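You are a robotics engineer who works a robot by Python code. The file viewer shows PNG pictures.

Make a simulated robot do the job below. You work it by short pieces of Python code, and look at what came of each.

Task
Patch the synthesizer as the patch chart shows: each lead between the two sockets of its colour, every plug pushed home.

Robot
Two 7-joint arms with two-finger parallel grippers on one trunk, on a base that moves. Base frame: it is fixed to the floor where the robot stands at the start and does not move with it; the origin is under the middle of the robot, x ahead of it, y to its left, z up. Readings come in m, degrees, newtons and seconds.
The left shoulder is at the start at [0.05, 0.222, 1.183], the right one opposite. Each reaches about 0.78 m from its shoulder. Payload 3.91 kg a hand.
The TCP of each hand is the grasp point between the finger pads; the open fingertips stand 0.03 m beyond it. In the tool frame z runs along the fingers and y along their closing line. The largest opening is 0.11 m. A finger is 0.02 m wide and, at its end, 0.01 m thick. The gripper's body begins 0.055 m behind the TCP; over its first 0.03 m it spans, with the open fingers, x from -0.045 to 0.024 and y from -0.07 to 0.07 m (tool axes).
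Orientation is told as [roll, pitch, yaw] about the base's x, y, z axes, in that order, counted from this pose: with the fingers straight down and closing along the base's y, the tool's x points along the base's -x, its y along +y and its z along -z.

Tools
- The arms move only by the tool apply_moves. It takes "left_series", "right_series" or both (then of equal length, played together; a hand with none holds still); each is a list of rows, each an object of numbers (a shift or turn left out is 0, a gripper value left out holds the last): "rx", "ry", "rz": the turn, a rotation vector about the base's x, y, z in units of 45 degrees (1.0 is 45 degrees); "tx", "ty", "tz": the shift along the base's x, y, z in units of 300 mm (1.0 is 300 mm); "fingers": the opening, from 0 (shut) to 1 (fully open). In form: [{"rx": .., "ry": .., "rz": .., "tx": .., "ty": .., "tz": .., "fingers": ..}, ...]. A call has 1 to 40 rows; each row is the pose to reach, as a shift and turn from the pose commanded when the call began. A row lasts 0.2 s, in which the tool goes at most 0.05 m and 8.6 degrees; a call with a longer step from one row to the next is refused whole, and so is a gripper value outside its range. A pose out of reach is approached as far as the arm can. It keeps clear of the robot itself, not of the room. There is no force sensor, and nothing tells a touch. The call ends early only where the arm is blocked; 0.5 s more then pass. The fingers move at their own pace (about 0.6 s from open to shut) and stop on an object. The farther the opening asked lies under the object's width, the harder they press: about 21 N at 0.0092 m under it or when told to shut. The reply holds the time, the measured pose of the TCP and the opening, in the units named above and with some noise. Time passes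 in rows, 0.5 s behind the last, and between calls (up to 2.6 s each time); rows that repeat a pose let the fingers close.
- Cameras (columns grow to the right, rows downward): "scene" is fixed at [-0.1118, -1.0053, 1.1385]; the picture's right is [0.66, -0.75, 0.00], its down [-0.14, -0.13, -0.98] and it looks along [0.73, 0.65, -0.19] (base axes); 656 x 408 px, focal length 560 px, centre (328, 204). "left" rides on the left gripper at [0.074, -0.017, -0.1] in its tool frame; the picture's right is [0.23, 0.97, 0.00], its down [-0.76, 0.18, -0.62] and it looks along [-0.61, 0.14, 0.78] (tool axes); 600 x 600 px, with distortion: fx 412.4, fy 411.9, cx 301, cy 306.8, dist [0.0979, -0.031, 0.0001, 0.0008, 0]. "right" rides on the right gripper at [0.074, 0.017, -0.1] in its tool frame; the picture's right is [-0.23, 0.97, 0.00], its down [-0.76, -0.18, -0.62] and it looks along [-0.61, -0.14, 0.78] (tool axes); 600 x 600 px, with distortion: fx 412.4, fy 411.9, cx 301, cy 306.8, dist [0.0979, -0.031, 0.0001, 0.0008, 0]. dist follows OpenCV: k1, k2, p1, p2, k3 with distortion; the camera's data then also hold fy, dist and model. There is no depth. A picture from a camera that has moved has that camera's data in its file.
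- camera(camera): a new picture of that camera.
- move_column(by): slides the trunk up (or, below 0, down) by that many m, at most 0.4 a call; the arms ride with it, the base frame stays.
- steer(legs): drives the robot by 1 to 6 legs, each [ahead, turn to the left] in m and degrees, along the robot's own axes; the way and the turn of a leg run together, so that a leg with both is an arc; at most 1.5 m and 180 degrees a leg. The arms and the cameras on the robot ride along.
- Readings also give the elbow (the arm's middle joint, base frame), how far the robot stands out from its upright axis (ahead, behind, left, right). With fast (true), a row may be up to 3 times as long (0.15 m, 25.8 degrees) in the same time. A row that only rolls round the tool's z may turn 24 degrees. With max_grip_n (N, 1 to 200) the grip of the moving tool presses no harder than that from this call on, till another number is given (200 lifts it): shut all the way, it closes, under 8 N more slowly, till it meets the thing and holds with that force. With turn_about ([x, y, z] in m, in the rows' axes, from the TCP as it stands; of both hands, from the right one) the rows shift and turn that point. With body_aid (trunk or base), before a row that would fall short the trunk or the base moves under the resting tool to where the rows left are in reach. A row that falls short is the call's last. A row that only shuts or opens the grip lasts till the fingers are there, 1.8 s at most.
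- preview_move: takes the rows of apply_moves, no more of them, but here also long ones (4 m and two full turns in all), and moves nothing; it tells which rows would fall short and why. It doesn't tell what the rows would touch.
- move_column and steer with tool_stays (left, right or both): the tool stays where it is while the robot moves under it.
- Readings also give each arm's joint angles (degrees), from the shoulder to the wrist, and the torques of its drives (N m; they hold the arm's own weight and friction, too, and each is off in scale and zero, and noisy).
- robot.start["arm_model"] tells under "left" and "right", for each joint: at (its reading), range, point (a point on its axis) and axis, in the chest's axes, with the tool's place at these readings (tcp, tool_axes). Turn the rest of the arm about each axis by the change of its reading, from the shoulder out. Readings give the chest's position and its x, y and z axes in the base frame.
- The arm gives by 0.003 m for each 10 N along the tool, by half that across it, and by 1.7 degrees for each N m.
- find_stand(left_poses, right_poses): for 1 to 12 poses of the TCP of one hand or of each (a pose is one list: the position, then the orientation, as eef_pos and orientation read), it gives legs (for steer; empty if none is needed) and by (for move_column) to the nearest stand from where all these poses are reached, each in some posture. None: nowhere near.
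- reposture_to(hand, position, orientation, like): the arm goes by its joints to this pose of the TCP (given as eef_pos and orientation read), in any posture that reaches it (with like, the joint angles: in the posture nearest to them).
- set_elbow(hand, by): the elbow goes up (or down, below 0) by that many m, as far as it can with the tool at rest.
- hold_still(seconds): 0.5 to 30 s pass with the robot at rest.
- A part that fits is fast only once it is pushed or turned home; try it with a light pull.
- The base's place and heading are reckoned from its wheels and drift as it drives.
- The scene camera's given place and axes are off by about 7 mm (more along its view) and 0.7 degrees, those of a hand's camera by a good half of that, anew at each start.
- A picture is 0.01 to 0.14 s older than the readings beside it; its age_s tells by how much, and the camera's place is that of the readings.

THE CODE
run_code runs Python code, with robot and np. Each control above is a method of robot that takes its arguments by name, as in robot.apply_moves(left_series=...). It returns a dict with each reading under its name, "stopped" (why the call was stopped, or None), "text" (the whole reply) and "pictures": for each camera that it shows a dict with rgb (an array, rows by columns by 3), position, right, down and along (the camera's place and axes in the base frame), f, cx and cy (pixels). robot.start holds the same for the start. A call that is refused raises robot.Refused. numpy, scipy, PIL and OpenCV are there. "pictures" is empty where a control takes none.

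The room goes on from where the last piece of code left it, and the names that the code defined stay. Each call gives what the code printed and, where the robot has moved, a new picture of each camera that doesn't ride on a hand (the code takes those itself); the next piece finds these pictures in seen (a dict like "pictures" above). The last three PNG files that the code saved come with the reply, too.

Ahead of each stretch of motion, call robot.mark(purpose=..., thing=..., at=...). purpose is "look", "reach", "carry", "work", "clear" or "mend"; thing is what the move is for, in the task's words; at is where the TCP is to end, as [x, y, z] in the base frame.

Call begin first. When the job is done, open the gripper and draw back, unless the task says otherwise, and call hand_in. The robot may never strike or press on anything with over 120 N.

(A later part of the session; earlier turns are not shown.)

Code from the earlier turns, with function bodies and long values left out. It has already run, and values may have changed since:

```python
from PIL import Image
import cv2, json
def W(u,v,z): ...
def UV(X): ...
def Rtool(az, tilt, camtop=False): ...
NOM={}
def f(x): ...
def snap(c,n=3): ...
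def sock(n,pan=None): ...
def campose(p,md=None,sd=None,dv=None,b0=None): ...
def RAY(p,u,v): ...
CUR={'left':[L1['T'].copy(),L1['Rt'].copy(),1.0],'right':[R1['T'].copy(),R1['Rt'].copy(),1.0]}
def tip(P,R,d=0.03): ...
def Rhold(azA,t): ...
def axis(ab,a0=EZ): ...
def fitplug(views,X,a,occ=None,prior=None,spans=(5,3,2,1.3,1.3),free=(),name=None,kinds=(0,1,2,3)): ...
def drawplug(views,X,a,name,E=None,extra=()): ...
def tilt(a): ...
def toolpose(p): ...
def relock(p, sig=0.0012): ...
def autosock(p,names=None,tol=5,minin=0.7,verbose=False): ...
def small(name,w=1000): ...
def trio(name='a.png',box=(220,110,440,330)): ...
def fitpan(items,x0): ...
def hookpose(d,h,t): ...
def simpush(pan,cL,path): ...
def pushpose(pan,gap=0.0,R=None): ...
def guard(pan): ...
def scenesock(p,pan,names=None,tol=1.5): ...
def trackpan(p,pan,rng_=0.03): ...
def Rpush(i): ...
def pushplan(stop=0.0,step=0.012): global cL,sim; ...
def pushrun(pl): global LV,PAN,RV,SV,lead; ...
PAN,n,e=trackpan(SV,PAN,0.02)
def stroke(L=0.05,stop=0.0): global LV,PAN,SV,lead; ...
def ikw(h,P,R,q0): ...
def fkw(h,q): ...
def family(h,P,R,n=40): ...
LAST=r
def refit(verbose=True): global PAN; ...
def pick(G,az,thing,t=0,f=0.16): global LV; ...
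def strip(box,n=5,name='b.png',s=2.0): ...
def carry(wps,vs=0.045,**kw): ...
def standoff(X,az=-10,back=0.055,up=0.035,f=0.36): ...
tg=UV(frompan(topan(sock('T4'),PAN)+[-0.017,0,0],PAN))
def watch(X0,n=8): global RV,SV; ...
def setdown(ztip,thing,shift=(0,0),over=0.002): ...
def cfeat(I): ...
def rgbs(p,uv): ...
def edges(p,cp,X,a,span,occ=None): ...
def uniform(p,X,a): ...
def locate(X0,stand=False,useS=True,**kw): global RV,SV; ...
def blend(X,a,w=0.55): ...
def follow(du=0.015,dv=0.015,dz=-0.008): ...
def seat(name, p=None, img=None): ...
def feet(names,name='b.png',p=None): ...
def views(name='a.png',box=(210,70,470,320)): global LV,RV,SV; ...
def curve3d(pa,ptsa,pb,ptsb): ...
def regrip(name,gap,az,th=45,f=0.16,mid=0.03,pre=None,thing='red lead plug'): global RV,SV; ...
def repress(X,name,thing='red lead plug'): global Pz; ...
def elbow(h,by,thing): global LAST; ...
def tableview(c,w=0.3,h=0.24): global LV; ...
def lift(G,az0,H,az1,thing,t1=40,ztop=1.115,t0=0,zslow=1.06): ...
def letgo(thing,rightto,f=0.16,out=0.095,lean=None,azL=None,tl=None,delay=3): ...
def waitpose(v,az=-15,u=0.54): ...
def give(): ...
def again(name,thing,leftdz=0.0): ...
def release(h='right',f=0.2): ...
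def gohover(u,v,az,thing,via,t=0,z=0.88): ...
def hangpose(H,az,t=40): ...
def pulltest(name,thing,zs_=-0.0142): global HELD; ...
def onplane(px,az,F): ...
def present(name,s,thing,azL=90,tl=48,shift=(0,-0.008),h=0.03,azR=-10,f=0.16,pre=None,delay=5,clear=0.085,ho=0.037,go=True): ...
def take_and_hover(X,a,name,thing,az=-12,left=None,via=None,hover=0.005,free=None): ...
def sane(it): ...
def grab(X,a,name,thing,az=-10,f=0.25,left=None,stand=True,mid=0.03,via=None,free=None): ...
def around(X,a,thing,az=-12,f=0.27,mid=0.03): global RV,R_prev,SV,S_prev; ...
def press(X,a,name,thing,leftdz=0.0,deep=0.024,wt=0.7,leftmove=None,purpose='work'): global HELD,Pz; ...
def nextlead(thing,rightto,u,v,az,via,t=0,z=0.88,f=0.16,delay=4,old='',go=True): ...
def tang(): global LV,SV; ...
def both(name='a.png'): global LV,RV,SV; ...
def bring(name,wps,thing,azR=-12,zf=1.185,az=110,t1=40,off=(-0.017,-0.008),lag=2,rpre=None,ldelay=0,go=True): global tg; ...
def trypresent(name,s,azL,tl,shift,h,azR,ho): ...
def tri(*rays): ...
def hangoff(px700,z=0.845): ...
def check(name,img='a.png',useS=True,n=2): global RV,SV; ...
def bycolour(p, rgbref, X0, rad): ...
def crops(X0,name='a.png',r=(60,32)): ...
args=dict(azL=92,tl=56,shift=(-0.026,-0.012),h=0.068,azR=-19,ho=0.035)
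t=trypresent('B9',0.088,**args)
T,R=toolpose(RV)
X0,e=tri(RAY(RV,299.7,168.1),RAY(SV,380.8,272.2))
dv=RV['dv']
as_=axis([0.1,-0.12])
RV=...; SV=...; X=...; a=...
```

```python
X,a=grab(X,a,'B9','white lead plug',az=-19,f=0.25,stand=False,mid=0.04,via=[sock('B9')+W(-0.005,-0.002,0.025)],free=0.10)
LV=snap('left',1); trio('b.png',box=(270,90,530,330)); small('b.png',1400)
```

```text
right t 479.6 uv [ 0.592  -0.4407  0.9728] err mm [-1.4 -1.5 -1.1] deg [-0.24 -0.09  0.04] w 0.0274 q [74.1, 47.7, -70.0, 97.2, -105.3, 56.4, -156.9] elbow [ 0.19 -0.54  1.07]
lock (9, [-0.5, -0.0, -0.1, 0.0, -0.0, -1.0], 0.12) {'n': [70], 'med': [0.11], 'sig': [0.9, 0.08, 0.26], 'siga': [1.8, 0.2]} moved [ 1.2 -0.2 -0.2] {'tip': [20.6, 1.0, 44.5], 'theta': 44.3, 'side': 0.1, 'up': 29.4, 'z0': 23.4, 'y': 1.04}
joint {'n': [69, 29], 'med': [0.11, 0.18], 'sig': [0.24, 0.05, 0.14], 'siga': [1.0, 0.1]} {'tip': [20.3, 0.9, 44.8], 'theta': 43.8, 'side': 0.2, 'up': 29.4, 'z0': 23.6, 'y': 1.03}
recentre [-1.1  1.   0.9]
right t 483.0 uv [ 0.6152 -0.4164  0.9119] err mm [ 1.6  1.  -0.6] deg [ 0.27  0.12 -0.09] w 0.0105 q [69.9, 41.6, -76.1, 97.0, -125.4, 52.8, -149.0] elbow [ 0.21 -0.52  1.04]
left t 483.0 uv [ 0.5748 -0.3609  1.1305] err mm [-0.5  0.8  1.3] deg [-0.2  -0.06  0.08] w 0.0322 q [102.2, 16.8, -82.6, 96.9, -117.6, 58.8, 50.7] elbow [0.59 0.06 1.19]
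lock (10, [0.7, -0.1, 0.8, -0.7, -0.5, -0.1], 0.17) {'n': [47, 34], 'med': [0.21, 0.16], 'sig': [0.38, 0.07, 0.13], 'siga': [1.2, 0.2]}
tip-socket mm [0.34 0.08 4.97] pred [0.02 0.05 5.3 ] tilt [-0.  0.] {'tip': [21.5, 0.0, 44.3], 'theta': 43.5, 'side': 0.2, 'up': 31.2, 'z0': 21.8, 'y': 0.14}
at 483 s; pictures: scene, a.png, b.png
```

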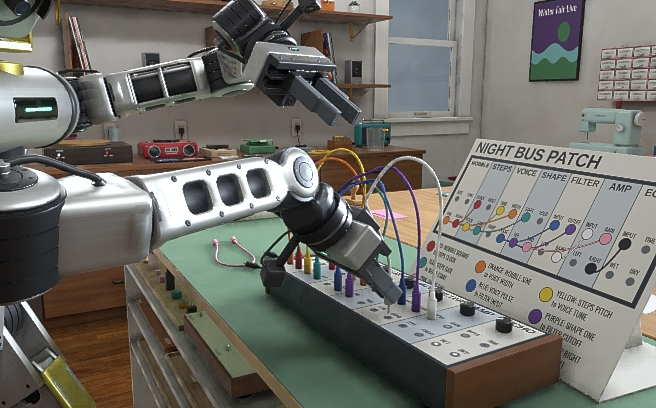

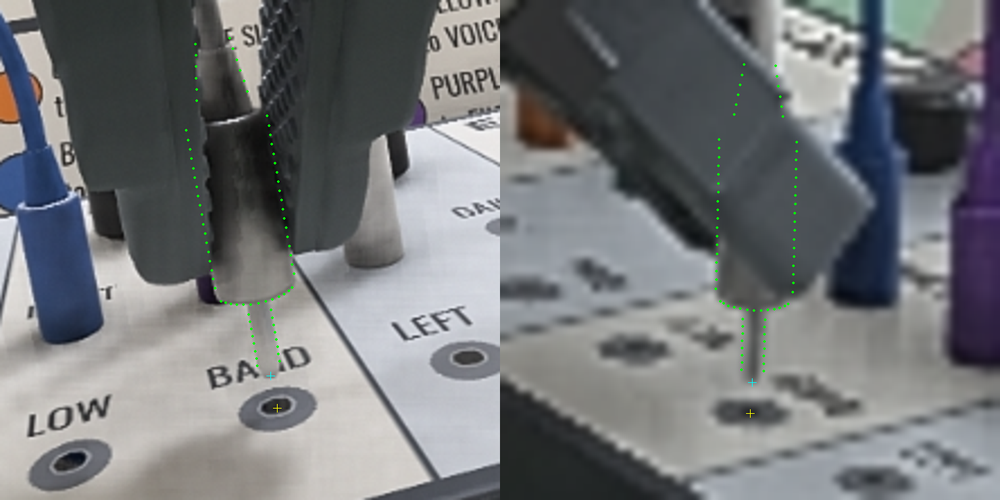

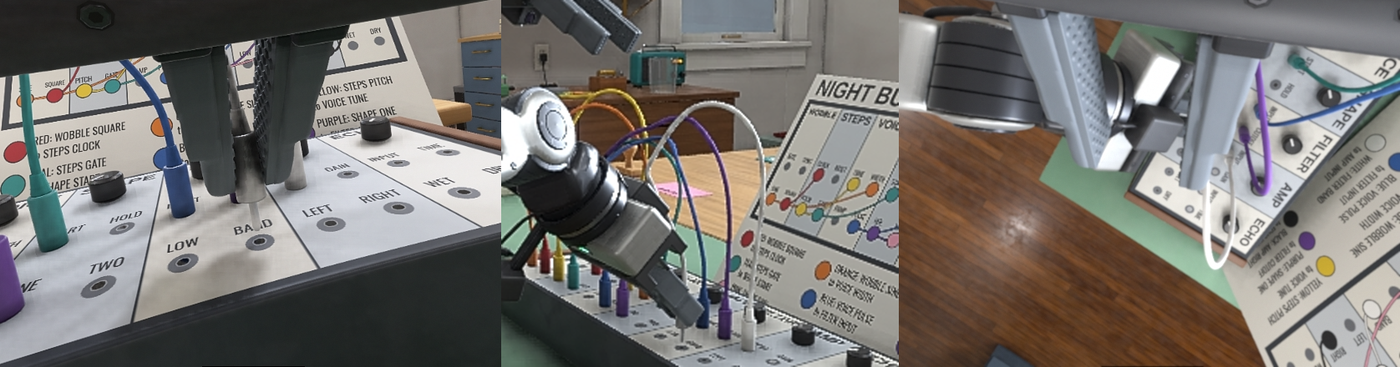

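```python
X,a=blend(X,a,0.7); st=press(X,a,'B9','white lead plug'); print(HELD)
```

```text
pressed: force [ 1.  -1.7 13.4] seat (0.5, [-0.2, 0.5]) 9 z -14.1 stopped None
pulled: give -2.6 rise 0.4 seat (0.6, [-0.1, 0.6]) 9 HELD True
True
at 486 s; pictures: scene, a.png
```

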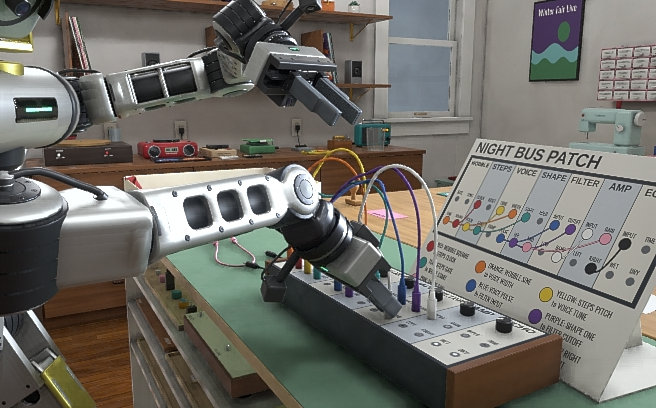

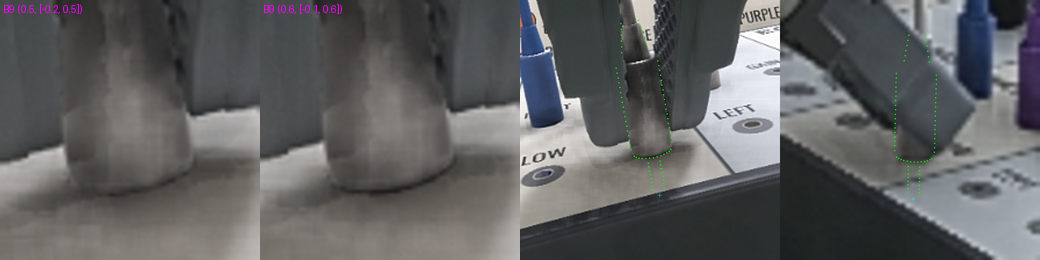

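```python
ok=nextlead('pink lead',[waitpose(-0.44,-20,0.545),waitpose(-0.545,-25,0.545)],0.655,0.16,68,[(0.59,-0.12,1.12,84,38),(0.64,0.11,1.01,72,10)],t=0,z=0.885)
if ok: tableview((0.64,0.17),0.30,0.22)
```

```text
right t 491.0 uv [ 0.5243 -0.5434  0.9699] err mm [ 0.4 -0.2 -1.3] deg [ 0.26  0.21 -0.16] w 0.0398 q [72.0, 64.6, -69.9, 102.9, -108.7, 52.0, -162.5] elbow [ 0.1  -0.56  1.08]
left t 491.0 uv [0.6558 0.1619 0.9142] err mm [ 0.8  1.9 -0.8] deg [-0.21 -0.24 -0.2 ] w 0.0322 q [81.8, 89.6, -84.6, 116.3, -91.5, 87.2, -37.4] elbow [0.47 0.39 1.12]
at 491 s; pictures: scene, a.png
```

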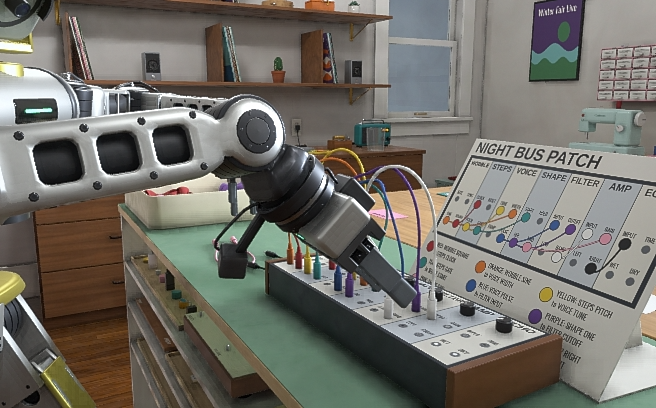

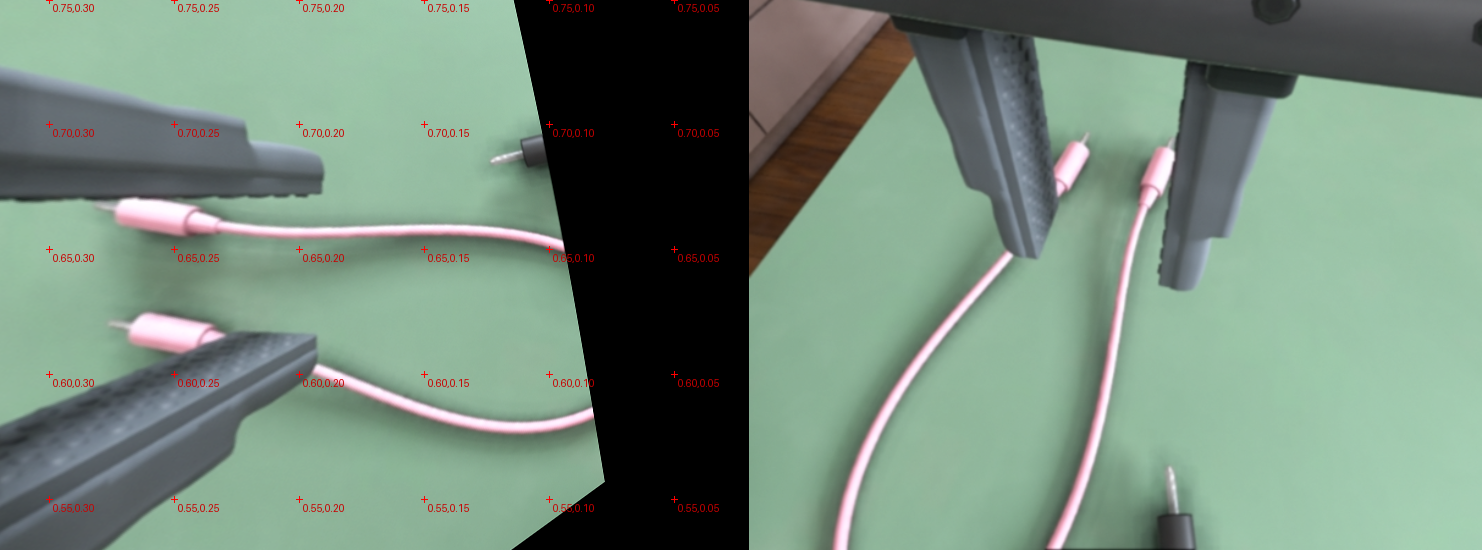

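```python
G=W(0.6575,0.1465,0)
w=pick(G,70,'pink lead')
if w and 0.002<w<0.0045:
    ok=lift(G,70,(0.655,0.21),88,'pink lead',t1=40,ztop=1.115)
    if ok:
        SV=snap('scene',1); LV=snap('left',1)
        A=cv2.resize(SV['rgb'][60:290,150:380],(700,700),interpolation=cv2.INTER_CUBIC); B=cv2.resize(LV['rgb'][::-1,::-1],(700,700)); Image.fromarray(np.hstack([A,B])).save('b.png')
```

```text
left t 492.7 uv [0.6563 0.1469 0.8301] err mm [-1.2  0.4  0.5] deg [0.38 0.18 0.  ] w 0.0179 q [74.1, 83.6, -93.2, 112.3, -99.0, 73.4, -32.0] elbow [0.49 0.37 1.11]
force [ 1.  -2.  -1.5]
width 0.0034
left t 498.5 uv [0.6356 0.2675 1.1382] err mm [-1.   1.2  0.2] deg [-0.09  0.31 -0.46] w 0.003 q [101.7, 109.9, -64.0, 97.7, -55.6, 100.7, -42.7] elbow [0.37 0.42 1.11]
at 499 s; pictures: scene, a.png, b.png
```

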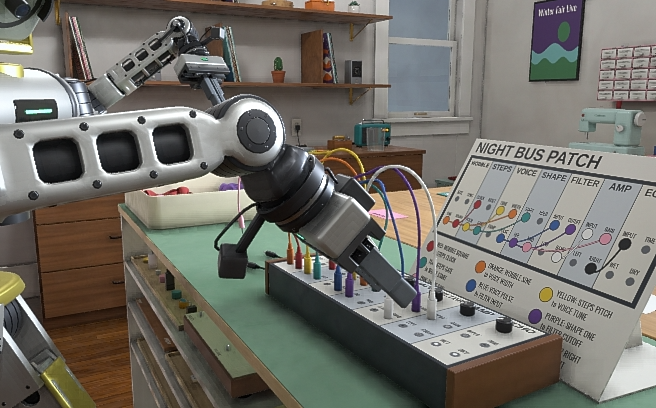

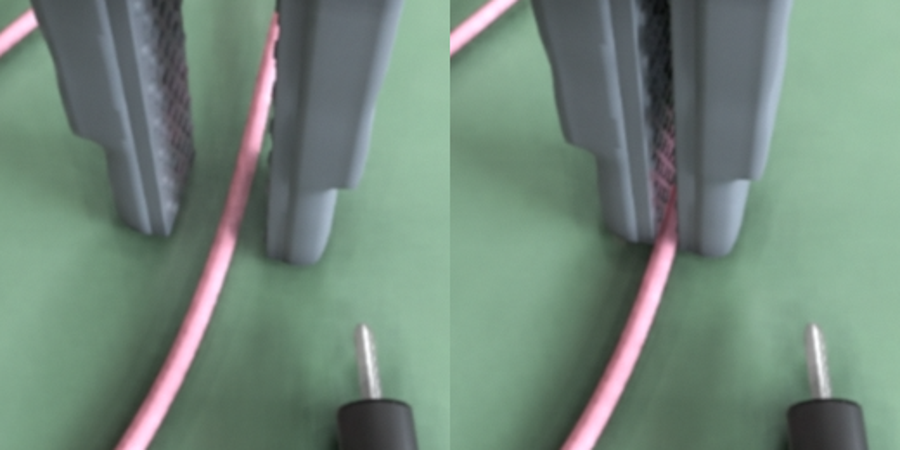

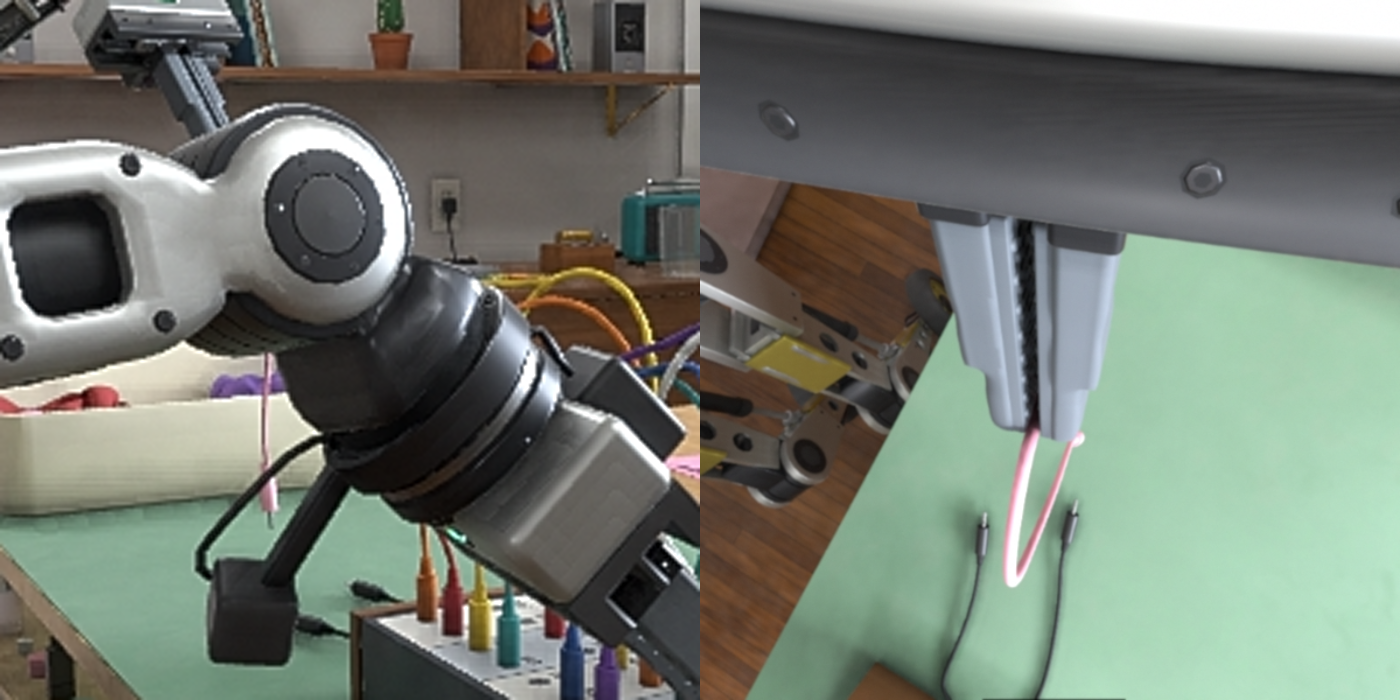

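```python
print(hangoff((378,440),z=0.87))
HD=0.045
wps=[(0.635,0.11,1.18,96,42),(0.59,-0.02,1.235,104,44),(0.565,-0.16,1.24,110,46),(0.565,-0.385,1.225,112,50),(0.62,-0.485,1.20,113,51)]
ok=bring('T11',wps,'pink lead',azR=-23,zf=1.17,az=113,t1=51,off=(-0.021,-0.016))
if ok: o=watch(W(tg[0],tg[1],0.89),3); LV=snap('left',1); trio('a.png',box=(310,40,530,340)); small('a.png',1400)
```

```text
(np.float64(88.0), np.float64(0.0614), np.float64(0.0023))
left t 508.1 uv [ 0.609  -0.4439  1.1905] err mm [-0.  -0.4  1.6] deg [ 0.26 -0.1   0.33] w 0.003 q [110.8, -11.3, -80.7, 52.1, -114.2, 71.5, 49.1] elbow [ 0.52 -0.06  1.22]
right t 508.1 uv [ 0.5809 -0.4913  0.9472] err mm [ 1.3 -1.9  0.5] deg [ 0.27  0.1  -0.49] w 0.0398 q [72.2, 52.4, -73.3, 98.9, -117.8, 52.3, -154.5] elbow [ 0.17 -0.55  1.06]
[[ 643.3 -498.5  889.5   -4.     4.     0.7    1. ]
 [ 662.8 -489.5  886.7  -12.    -0.     0.8    1.3]
 [ 662.8 -489.5  886.7  -12.    -0.     0.8    1.3]]
at 510 s; pictures: scene, a.png
```

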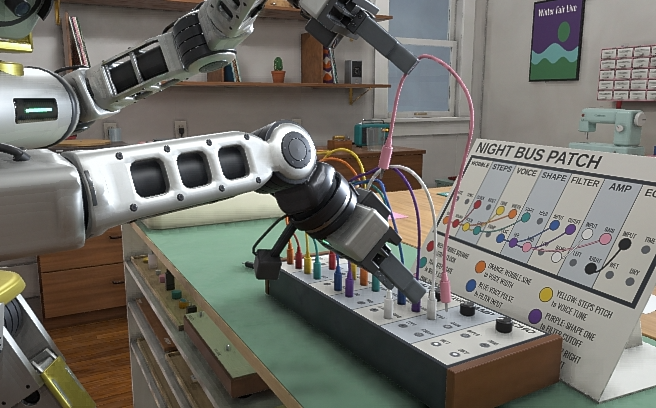

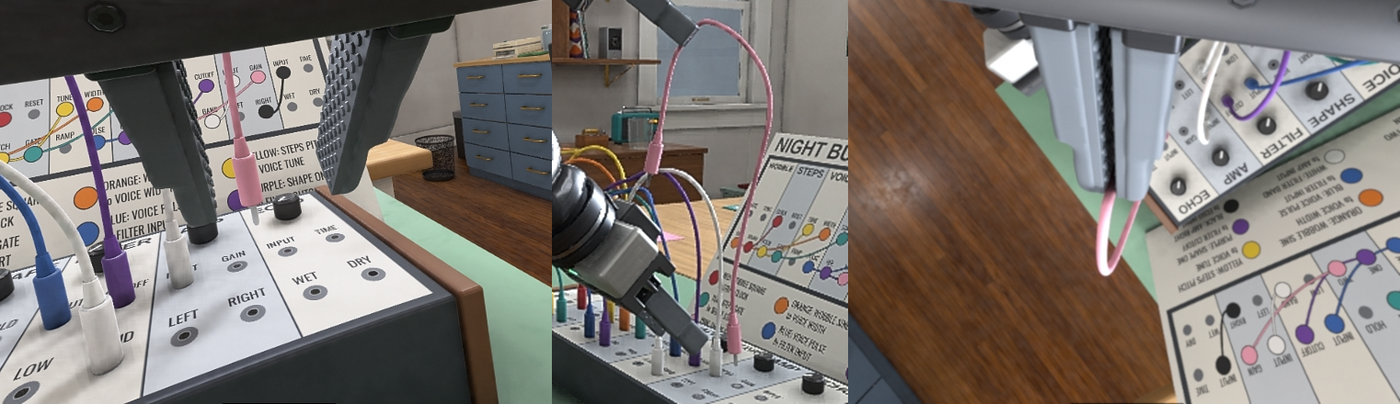

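```python
setdown(0.8885,'pink lead',shift=(0,0),over=0.003)
X,a=locate(W(0.653,-0.494,PAN[2]),stand=True)
```

```text
[(3.51, -9.0), (3.52, -8.5), (3.51, -6.6), (2.85, 10.5)]
lock (8, [-0.0, 0.2, -0.0, -0.0, 0.1, -0.0], 0.2) (0.82, 1.27) {'n': [72, 73], 'med': [0.12, 0.5], 'sig': [0.25, 0.06, 0.13], 'siga': [0.6, 0.1]}
tip [ 0.657  -0.4924  0.861 ] over panel 0.6 tilt [-8.5  2.4] moves px [[0.0, 0.1], [0.0, 0.0], [0.0, 0.0]]
at 512 s; pictures: scene, a.png
```

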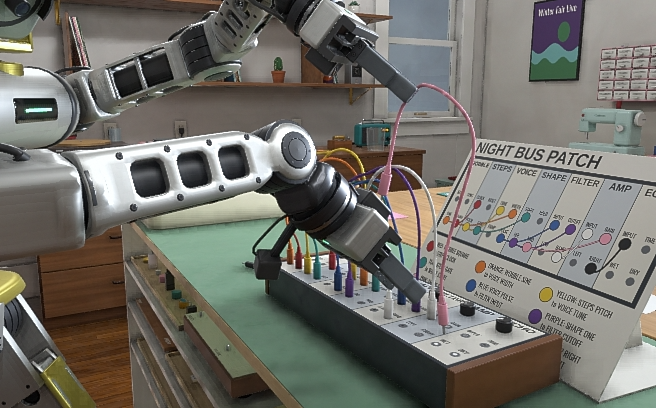

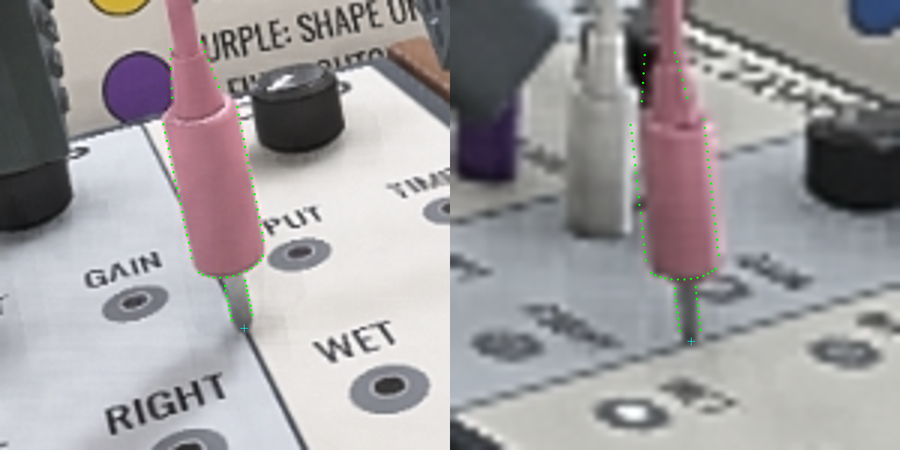

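```python
RV=snap('right',3);SV=snap('scene',4); autosock(RV); relock(RV)
for tu in (-5,-3,-1):
    as_=axis([np.tan(np.radians(tu)),0.04])
    X1,a1,info=fitplug([RV,SV],X,as_,spans=(1.3,1.0,0.9),prior=lambda Y,b:np.r_[(Y[2]-PAN[2])/0.0003]); print(UV(X1),tilt(a1),info)
    if tu==-3: keep=(X1,a1)
X,a=keep; drawplug([RV,SV],X,a,'a.png'); small('a.png',900)
```

```text
[ 0.6569 -0.4924  0.8606] [-6.6  2.2] {'n': [70, 64], 'med': [0.12, 0.27], 'sig': [0.25, 0.06, 0.1], 'siga': [0.6, 0.1]}
[ 0.6569 -0.4924  0.8606] [-6.4  2.1] {'n': [70, 63], 'med': [0.11, 0.24], 'sig': [0.25, 0.06, 0.1], 'siga': [0.6, 0.1]}
[ 0.6569 -0.4924  0.8606] [-6.2  2.1] {'n': [70, 56], 'med': [0.11, 0.22], 'sig': [0.25, 0.06, 0.1], 'siga': [0.6, 0.1]}
at 512 s; pictures: a.png
```

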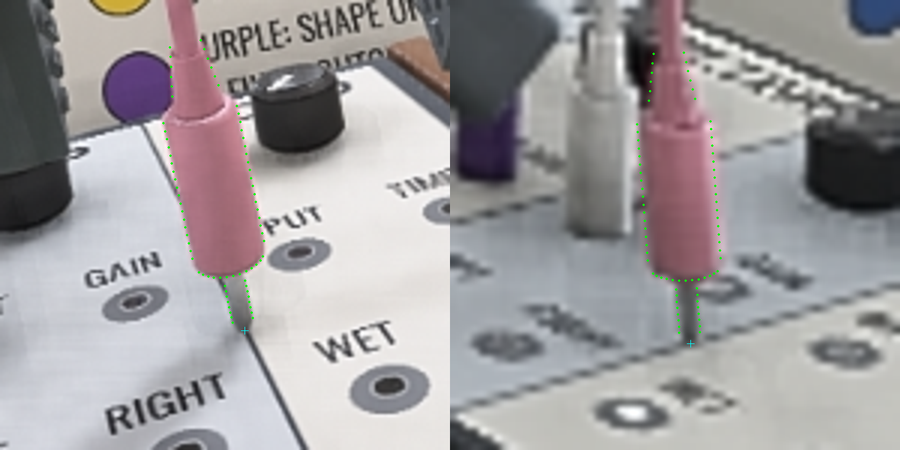

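```python
a=axis([np.tan(np.radians(-5.5)),np.tan(np.radians(2.1))])
X,a=grab(X,a,'T11','pink lead plug',az=-23,f=0.26)
```

```text
right t 513.6 uv [ 0.6376 -0.4901  0.9033] err mm [ 0.2 -0.1 -1.8] deg [-0.29  0.07  0.14] w 0.0289 q [67.8, 42.8, -75.0, 86.2, -127.5, 41.3, -154.5] elbow [ 0.2  -0.53  1.04]
lock (7, [0.7, 0.3, -0.8, 0.5, 1.5, 1.7], 0.3) {'n': [72], 'med': [0.13], 'sig': [0.87, 0.15, 0.21], 'siga': [1.7, 0.3]} moved [-0.2  0.1  0.1] {'tip': [20.9, 0.2, 43.1], 'theta': 43.5, 'side': -0.3, 'up': 30.3, 'z0': 21.1, 'y': -0.0}
joint {'n': [72, 33], 'med': [0.15, 0.23], 'sig': [0.25, 0.06, 0.12], 'siga': [0.9, 0.2]} {'tip': [20.8, 0.1, 43.6], 'theta': 43.8, 'side': -0.4, 'up': 30.0, 'z0': 21.9, 'y': -0.07}
right t 515.3 uv [ 0.6633 -0.477   0.9112] err mm [ 2.3 -1.  -0.6] deg [0.52 0.11 0.31] w 0.0108 q [73.0, 35.3, -75.9, 77.2, -117.6, 49.0, -160.2] elbow [ 0.25 -0.51  1.05]
lock (5, [-0.4, -0.8, -0.5, 0.6, 0.2, -0.1], 0.1) {'n': [47, 34], 'med': [0.11, 0.08], 'sig': [0.2, 0.05, 0.12], 'siga': [0.9, 0.2]}
tip-socket mm [1.05 0.74 5.85] pred [1.07 0.47 6.01] tilt [-0.4 -0.3] {'tip': [20.9, 0.3, 43.7], 'theta': 43.2, 'side': 0.0, 'up': 30.6, 'z0': 21.4, 'y': 0.28}
at 515 s; pictures: scene, a.png
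```

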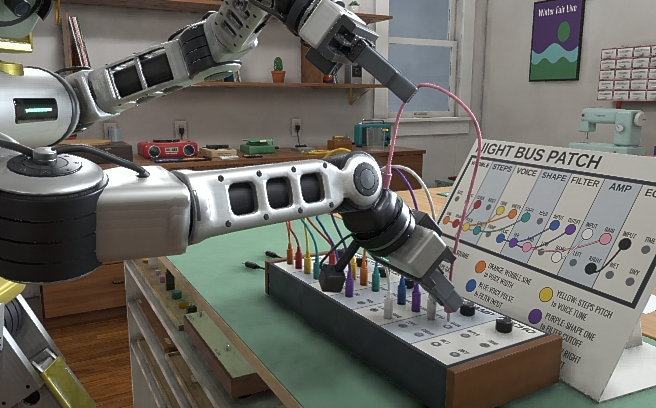

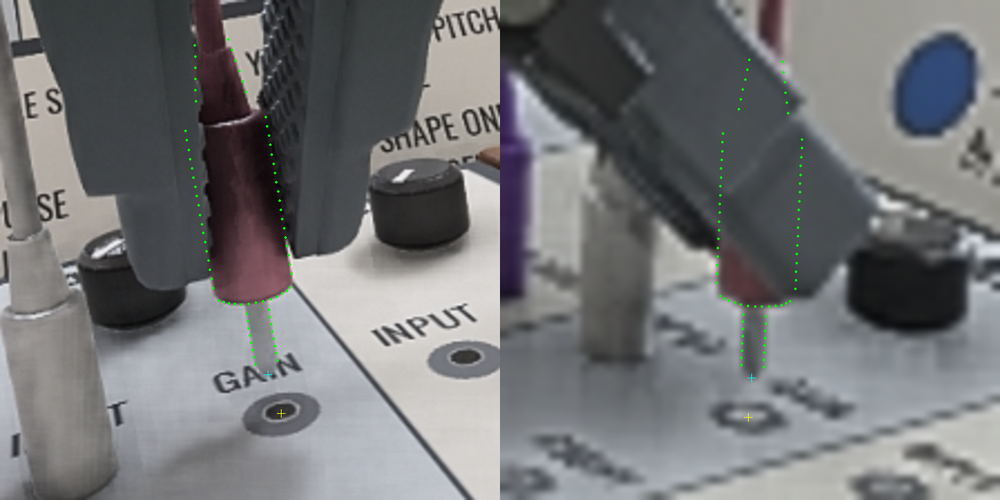

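```python
X,a=blend(X,a,0.7); st=press(X,a,'T11','pink lead plug',leftdz=0.006); print(HELD)
```

```text
pressed: force [-2.6  0.1 12.3] seat (0.6, [-1.1, -0.0, 0.6]) 6 z -14.0 stopped None
pulled: give -2.8 rise 0.2 seat (0.6, [-0.0, 0.6]) 6 HELD True
True
at 519 s; pictures: scene, a.png
```

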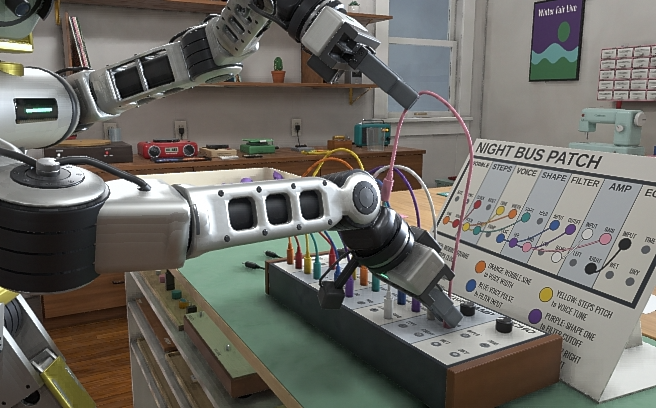

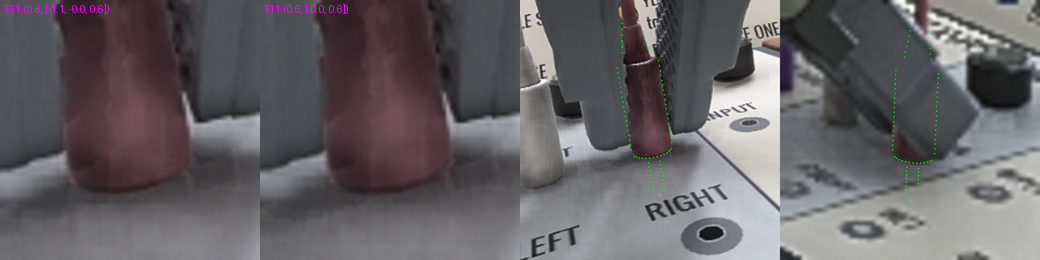

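```python
args=dict(azL=90,tl=57,shift=(-0.042,-0.008),h=0.062,azR=-16,ho=0.038)
t=trypresent('B7',0.087,**args); print(t)
if t.startswith('every'):
    P,R,_=CUR['left']; Rm=Rhold(104,53)
    pre=[(tip(P+0.03*R[:,2]+W(-0.028,0.025,-0.015),Rm),Rm,0,0.025)]
    tgt=present('B7',0.087,'pink lead plug',delay=8,pre=pre,clear=0.11,**args)
    if tgt is not None: views('b.png',box=(250,90,510,330)); crops(tgt,r=(110,50))
```

```text
every row is in reach
right t 523.7 uv [ 0.5055 -0.3693  0.9976] err mm [ 1.6  0.6 -1.1] deg [ 0.38 -0.21  0.12] w 0.0388 q [75.3, 56.9, -70.6, 127.7, -120.1, 64.4, -138.9] elbow [ 0.14 -0.55  1.08]
left t 523.7 uv [ 0.5882 -0.3767  1.0685] err mm [-1.  -0.4  2.7] deg [ 0.1   0.11 -0.17] w 0.003 q [95.5, 16.3, -86.9, 94.9, -124.7, 51.0, 50.5] elbow [0.6  0.05 1.15]
centre 311 206 scale 2.727272727272727
centre 337 248 scale 6.0
at 524 s; pictures: scene, b.png, a.png
```

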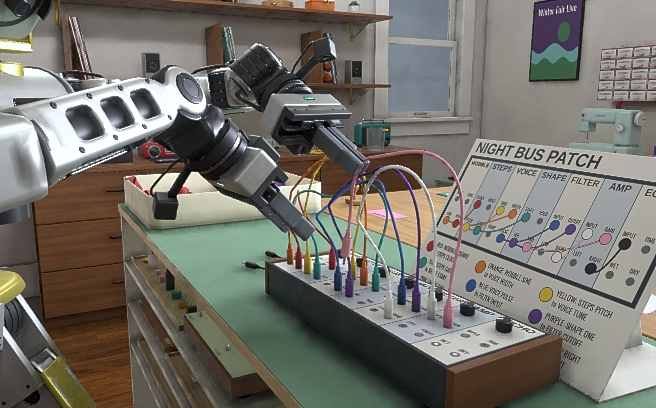

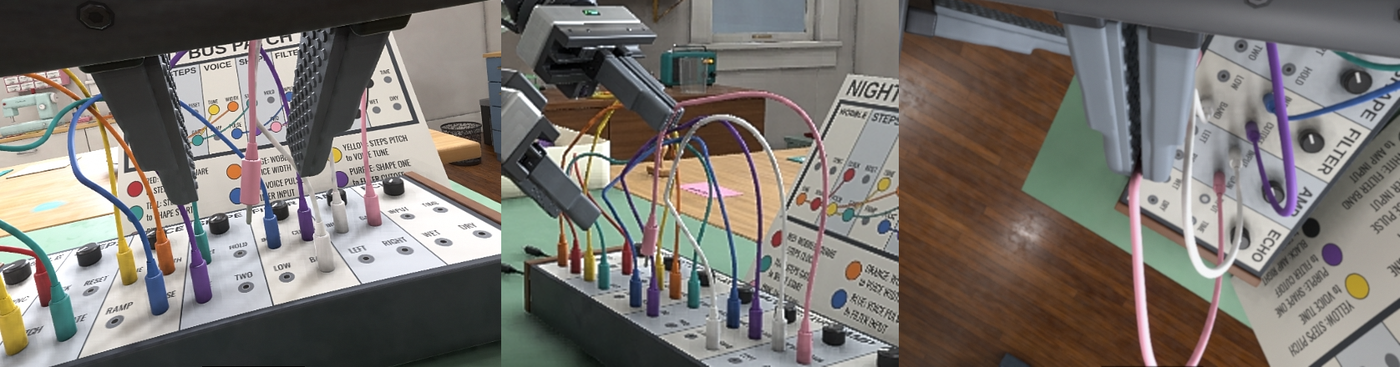

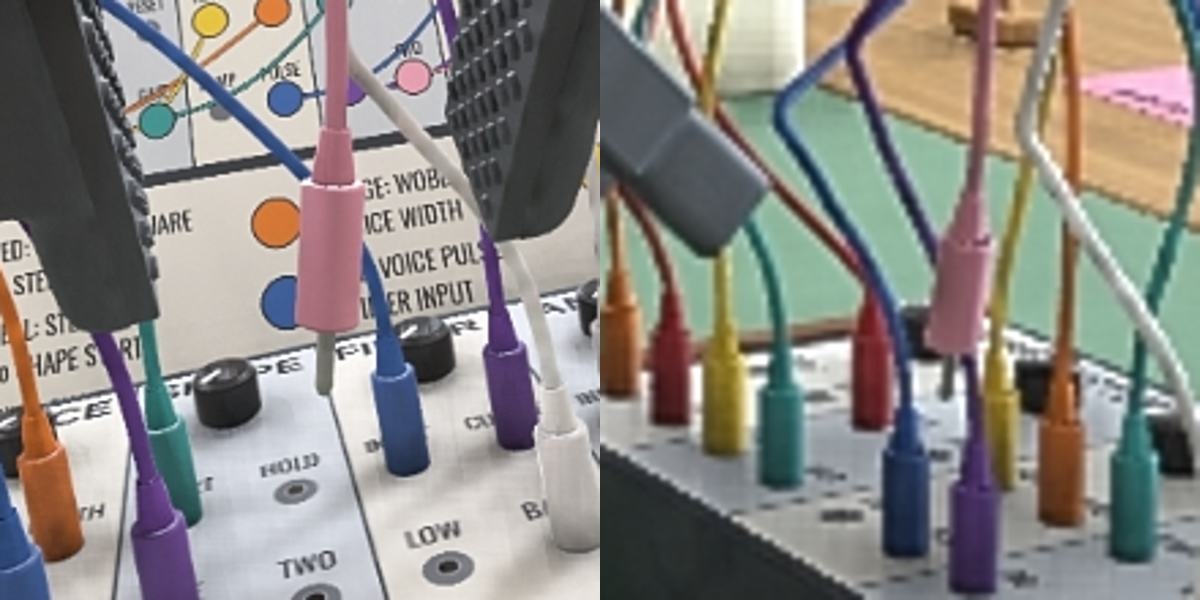

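```python
def byhand(cR,pR,cS,pS,as_,name,r=(110,50)):
    global RV,SV
    T,R=toolpose(RV); sr=300/r[0]; ss=300/r[1]
    X0,e=tri(RAY(RV,cR[0]+r[0]-pR[0]/sr-0.5,cR[1]+r[0]-pR[1]/sr-0.5),RAY(SV,cS[0]-r[1]+(pS[0]-600)/ss-0.5,cS[1]-r[1]+pS[1]/ss-0.5)); print(UV(X0),e); dv=RV['dv']
    for i in range(2):
        RV=snap('right',1);SV=snap('scene',2); RV['dv']=dv
        X,a,info=fitplug([RV,SV],X0,as_,occ=(T,R,LAST['right_width']+0.002),spans=(4,3,2,1.3),prior=lambda Y,b:(b-as_)/0.06); print(UV(X),tilt(a),info,(UV(X-sock(name))*1000).round(1))
    drawplug([RV,SV],X,a,'a.png'); small('a.png',900); return X,a
X,a=byhand((311,206),(324,394),(337,248),(945,403),axis([0.05,-0.18]),'B7')
```

```text
[ 0.5936 -0.3658  0.9219] [0.1, 0.1]
[ 0.5954 -0.3666  0.9228] [ -8.2 -11.3] {'n': [69, 56], 'med': [0.21, 0.46], 'sig': [0.34, 0.09, 0.15], 'siga': [0.9, 0.2]} [-31.5 -10.4  62.3]
[ 0.5952 -0.3666  0.9226] [ -6.8 -11.5] {'n': [68, 53], 'med': [0.21, 0.48], 'sig': [0.34, 0.09, 0.15], 'siga': [0.8, 0.2]} [-31.7 -10.3  62.1]
at 524 s; pictures: a.png
```

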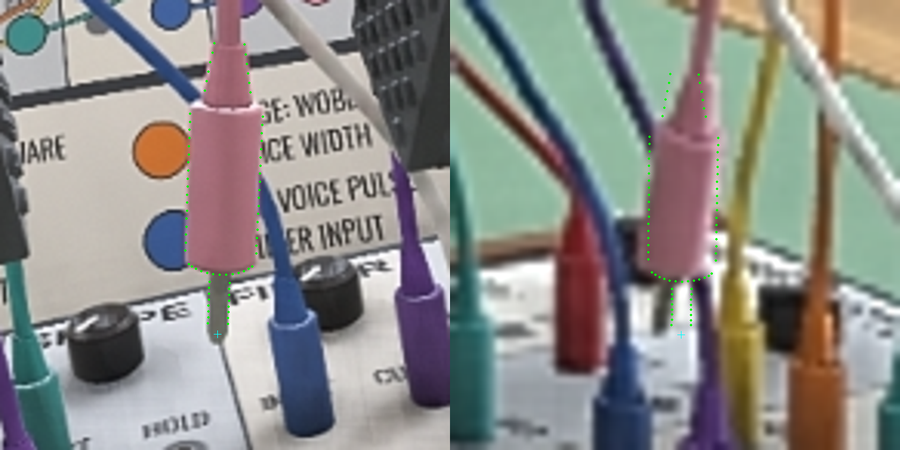

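```python
X0=W(0.5936,-0.3658,0.9219); T,R=toolpose(RV)
for tu in (0,0.04,0.08):
    as_=axis([tu,-0.2])
    X1,a1,info=fitplug([RV],X0,as_,occ=(T,R,LAST['right_width']+0.002),spans=(3,2,1.3),prior=lambda Y,b:np.r_[(Y-X0)/0.0007,(b-as_)/0.02])
    X1,a1,info=fitplug([RV,SV],X1,a1,occ=(T,R,LAST['right_width']+0.002),spans=(1.3,1.0,1.0),prior=lambda Y,b:np.r_[(Y-X0)/0.001]); print(UV(X1),tilt(a1),info)
    if tu==0.04: X,a=X1,a1
drawplug([RV,SV],X,a,'a.png'); small('a.png',900)
```

```text
[ 0.5911 -0.3662  0.9231] [ -0.4 -12.2] {'n': [68, 74], 'med': [0.17, 0.33], 'sig': [0.2, 0.08, 0.11], 'siga': [0.6, 0.2]}
[ 0.591  -0.3662  0.9231] [ -0.1 -12.3] {'n': [68, 74], 'med': [0.19, 0.32], 'sig': [0.2, 0.08, 0.1], 'siga': [0.6, 0.2]}
[ 0.591  -0.3662  0.9231] [  0.  -12.3] {'n': [69, 74], 'med': [0.2, 0.32], 'sig': [0.2, 0.08, 0.1], 'siga': [0.6, 0.2]}
at 524 s; pictures: a.png
```

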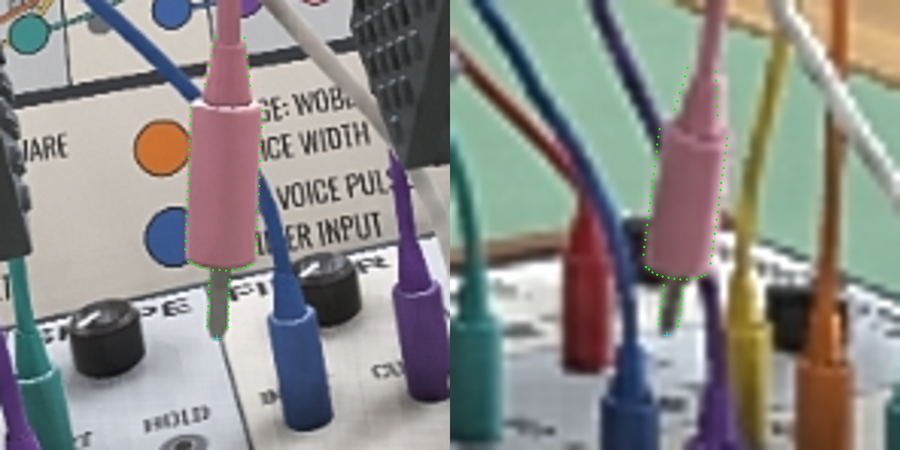

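```python
X,a=grab(X,a,'B7','pink lead plug',az=-15,f=0.24,stand=False,mid=0.04,via=[sock('B7')+W(-0.02,-0.004,0.02)],free=0.10)
LV=snap('left',1); trio('b.png',box=(250,90,510,330)); small('b.png',1400)
```

```text
right t 525.8 uv [ 0.5729 -0.378   0.9671] err mm [-2.9 -0.8 -0.8] deg [0.18 0.27 0.13] w 0.0268 q [70.9, 48.7, -70.5, 108.9, -111.7, 52.7, -147.7] elbow [ 0.18 -0.54  1.06]
lock (7, [0.3, 0.5, 0.5, -0.2, 0.1, 0.2], 0.16) {'n': [74], 'med': [0.11], 'sig': [0.8, 0.06, 0.22], 'siga': [1.5, 0.1]} moved [ 0.4 -0.7 -0.1] {'tip': [20.0, -0.5, 45.1], 'theta': 44.9, 'side': 0.4, 'up': 28.4, 'z0': 25.0, 'y': -0.27}
joint {'n': [74, 26], 'med': [0.11, 0.19], 'sig': [0.25, 0.05, 0.11], 'siga': [0.8, 0.1]} {'tip': [19.8, -0.5, 45.4], 'theta': 44.2, 'side': 0.5, 'up': 28.3, 'z0': 25.1, 'y': -0.28}
recentre [-1.9 -0.3  1.7]
right t 529.2 uv [ 0.6122 -0.3586  0.9122] err mm [ 0.3 -1.1 -0.2] deg [-0.42 -0.2   0.05] w 0.0106 q [70.5, 38.0, -78.5, 102.6, -130.3, 54.7, -143.1] elbow [ 0.23 -0.52  1.04]
left t 529.2 uv [ 0.5601 -0.2972  1.1201] err mm [-0.5  0.4 -0.2] deg [ 0.1   0.11 -0.17] w 0.032 q [102.1, 28.6, -82.4, 113.0, -118.0, 58.6, 54.0] elbow [0.6  0.12 1.18]
lock (4, [-0.2, 0.4, -0.2, 1.4, -0.4, 0.7], 0.06) {'n': [51, 33], 'med': [0.19, 0.14], 'sig': [0.31, 0.05, 0.15], 'siga': [1.1, 0.2]}
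tip-socket mm [ 0.54 -0.07  6.32] pred [ 0.28 -0.38  6.22] tilt [0.2 0.4] {'tip': [21.3, 0.3, 43.8], 'theta': 44.7, 'side': 0.1, 'up': 30.3, 'z0': 22.3, 'y': 0.33}
at 529 s; pictures: scene, a.png, b.png
```

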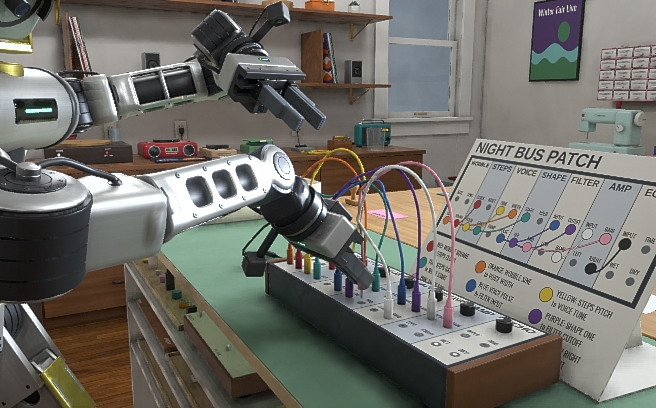

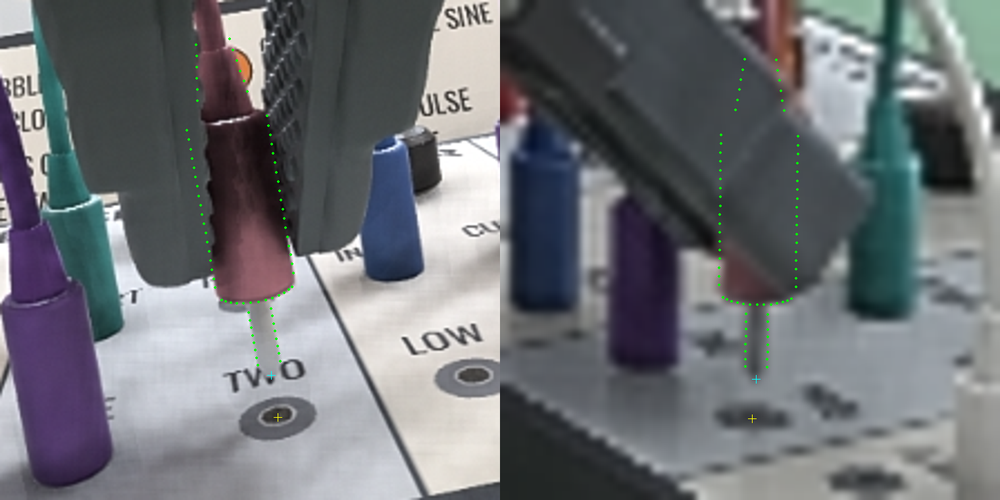

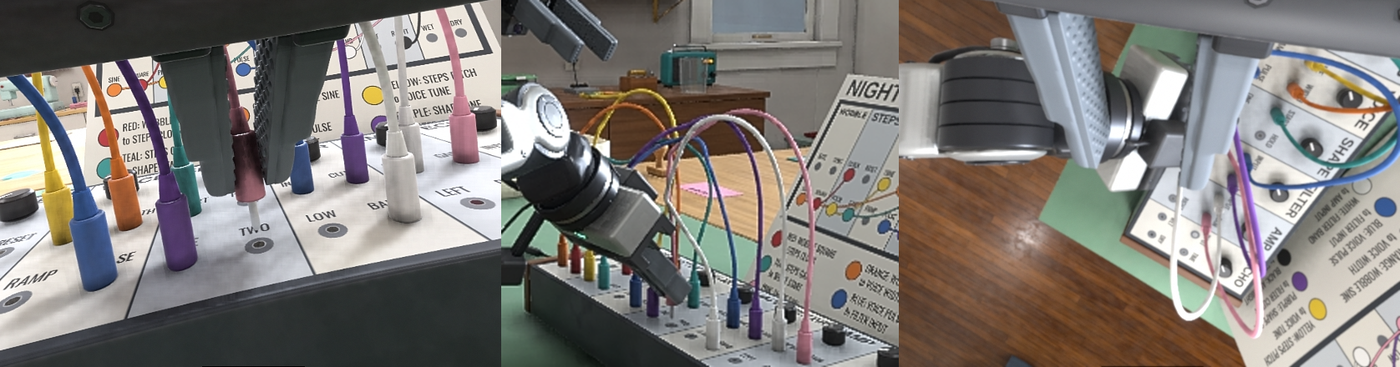

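```python
X,a=blend(X,a,0.7); st=press(X,a,'B7','pink lead plug'); print(HELD)
```

```text
pressed: force [-3.8 -1.5 14.4] seat (-0.0, [-0.0]) 2 z -14.2 stopped None
pulled: give -2.6 rise 0.4 seat (0.6, [-0.0, 0.6]) 2 HELD True
True
at 532 s; pictures: scene, a.png
```

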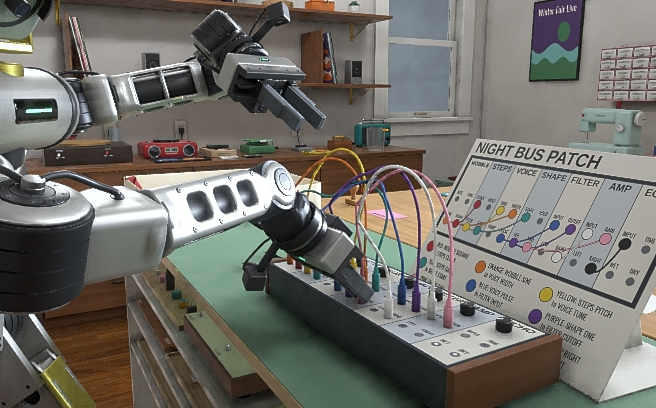

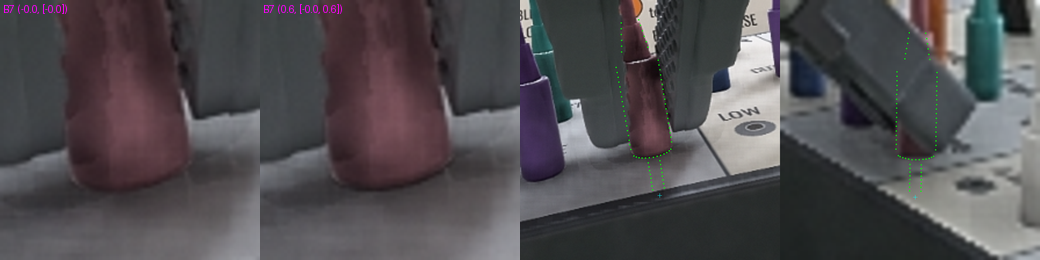

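```python
print(NOM['left'])
def rayfrom(P,R,px):
    c=P+R@NOM['left'][0]; Rc_=R@NOM['left'][1]; L=snap('left',1) if False else LV
    o0,d0=RAY(L,*px); Rl=campose(L)[1]; return c,Rc_@(Rl.T@d0)
SV=snap('scene',4)
Image.fromarray(SV['rgb']).crop((270,170,330,270)).resize((540,900),Image.BICUBIC).save('a.png')
r1=rayfrom(W(0.6678,0.1868,1.336),Rhold(108,44),(599-230,599-400))
r2=rayfrom(W(0.6939,0.1321,1.1924),Rhold(100,28),(599-248*0.75,599-665*0.75))
Xr,e=tri(r1,r2,RAY(SV,298.5,191)); print('red apex',UV(Xr),e)
for t in (0,-15,-22,-30):
    R=Rtool(88,t); P=tip(W(0.7165,0.005,0.803),R); print(t,'cam',UV(P+R@np.array([0.074,-0.017,-0.1])).round(3),'wrist side',UV(P+R@np.array([0.045,0,-0.15])).round(3))
```

```text
(array([ 0.074, -0.017, -0.1  ]), array([[ 0.2277, -0.7617, -0.6066],
       [ 0.9737,  0.1781,  0.1418],
       [ 0.    , -0.6229,  0.7823]]))
red apex [ 0.6894 -0.0343  0.9631] [1.3, 3.9, 2.5]
0 cam [ 0.756 -0.06   0.933] wrist side [ 0.73  -0.038  0.983]
-15 cam [ 0.744 -0.026  0.948] wrist side [0.716 0.008 0.989]
-22 cam [ 0.739 -0.009  0.951] wrist side [0.709 0.029 0.987]
-30 cam [0.732 0.011 0.953] wrist side [0.701 0.054 0.981]
at 532 s; pictures: a.png
```

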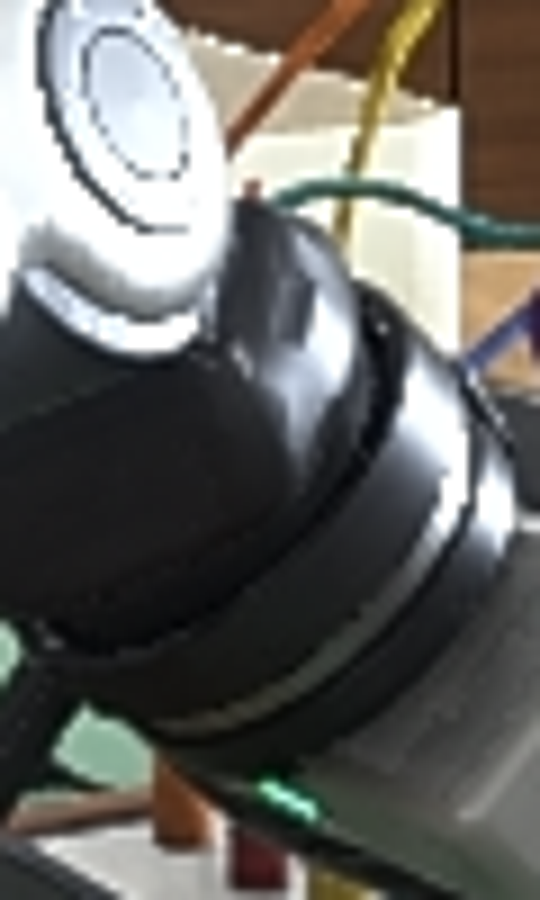

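```python
ok=nextlead('black lead',[waitpose(-0.40,-18,0.54),waitpose(-0.575,-28,0.545)],0.712,0.025,88,[(0.60,-0.09,1.11,88,42),(0.68,0.06,1.02,88,22)],t=-12,z=0.885)
if ok: tableview((0.70,0.04),0.24,0.20)
```

```text
right t 537.0 uv [ 0.5251 -0.5737  0.9709] err mm [ 1.1 -1.7 -0.3] deg [-0.17 -0.02  0.06] w 0.0401 q [72.8, 64.8, -71.0, 98.4, -107.7, 50.5, -164.5] elbow [ 0.1  -0.56  1.08]
left t 537.0 uv [0.7068 0.0293 0.9136] err mm [-3.3 -1.6 -0.7] deg [ 0.11  0.29 -0.06] w 0.032 q [86.7, 69.4, -90.0, 104.8, -89.9, 75.6, -8.8] elbow [0.55 0.31 1.12]
at 537 s; pictures: scene, a.png
```

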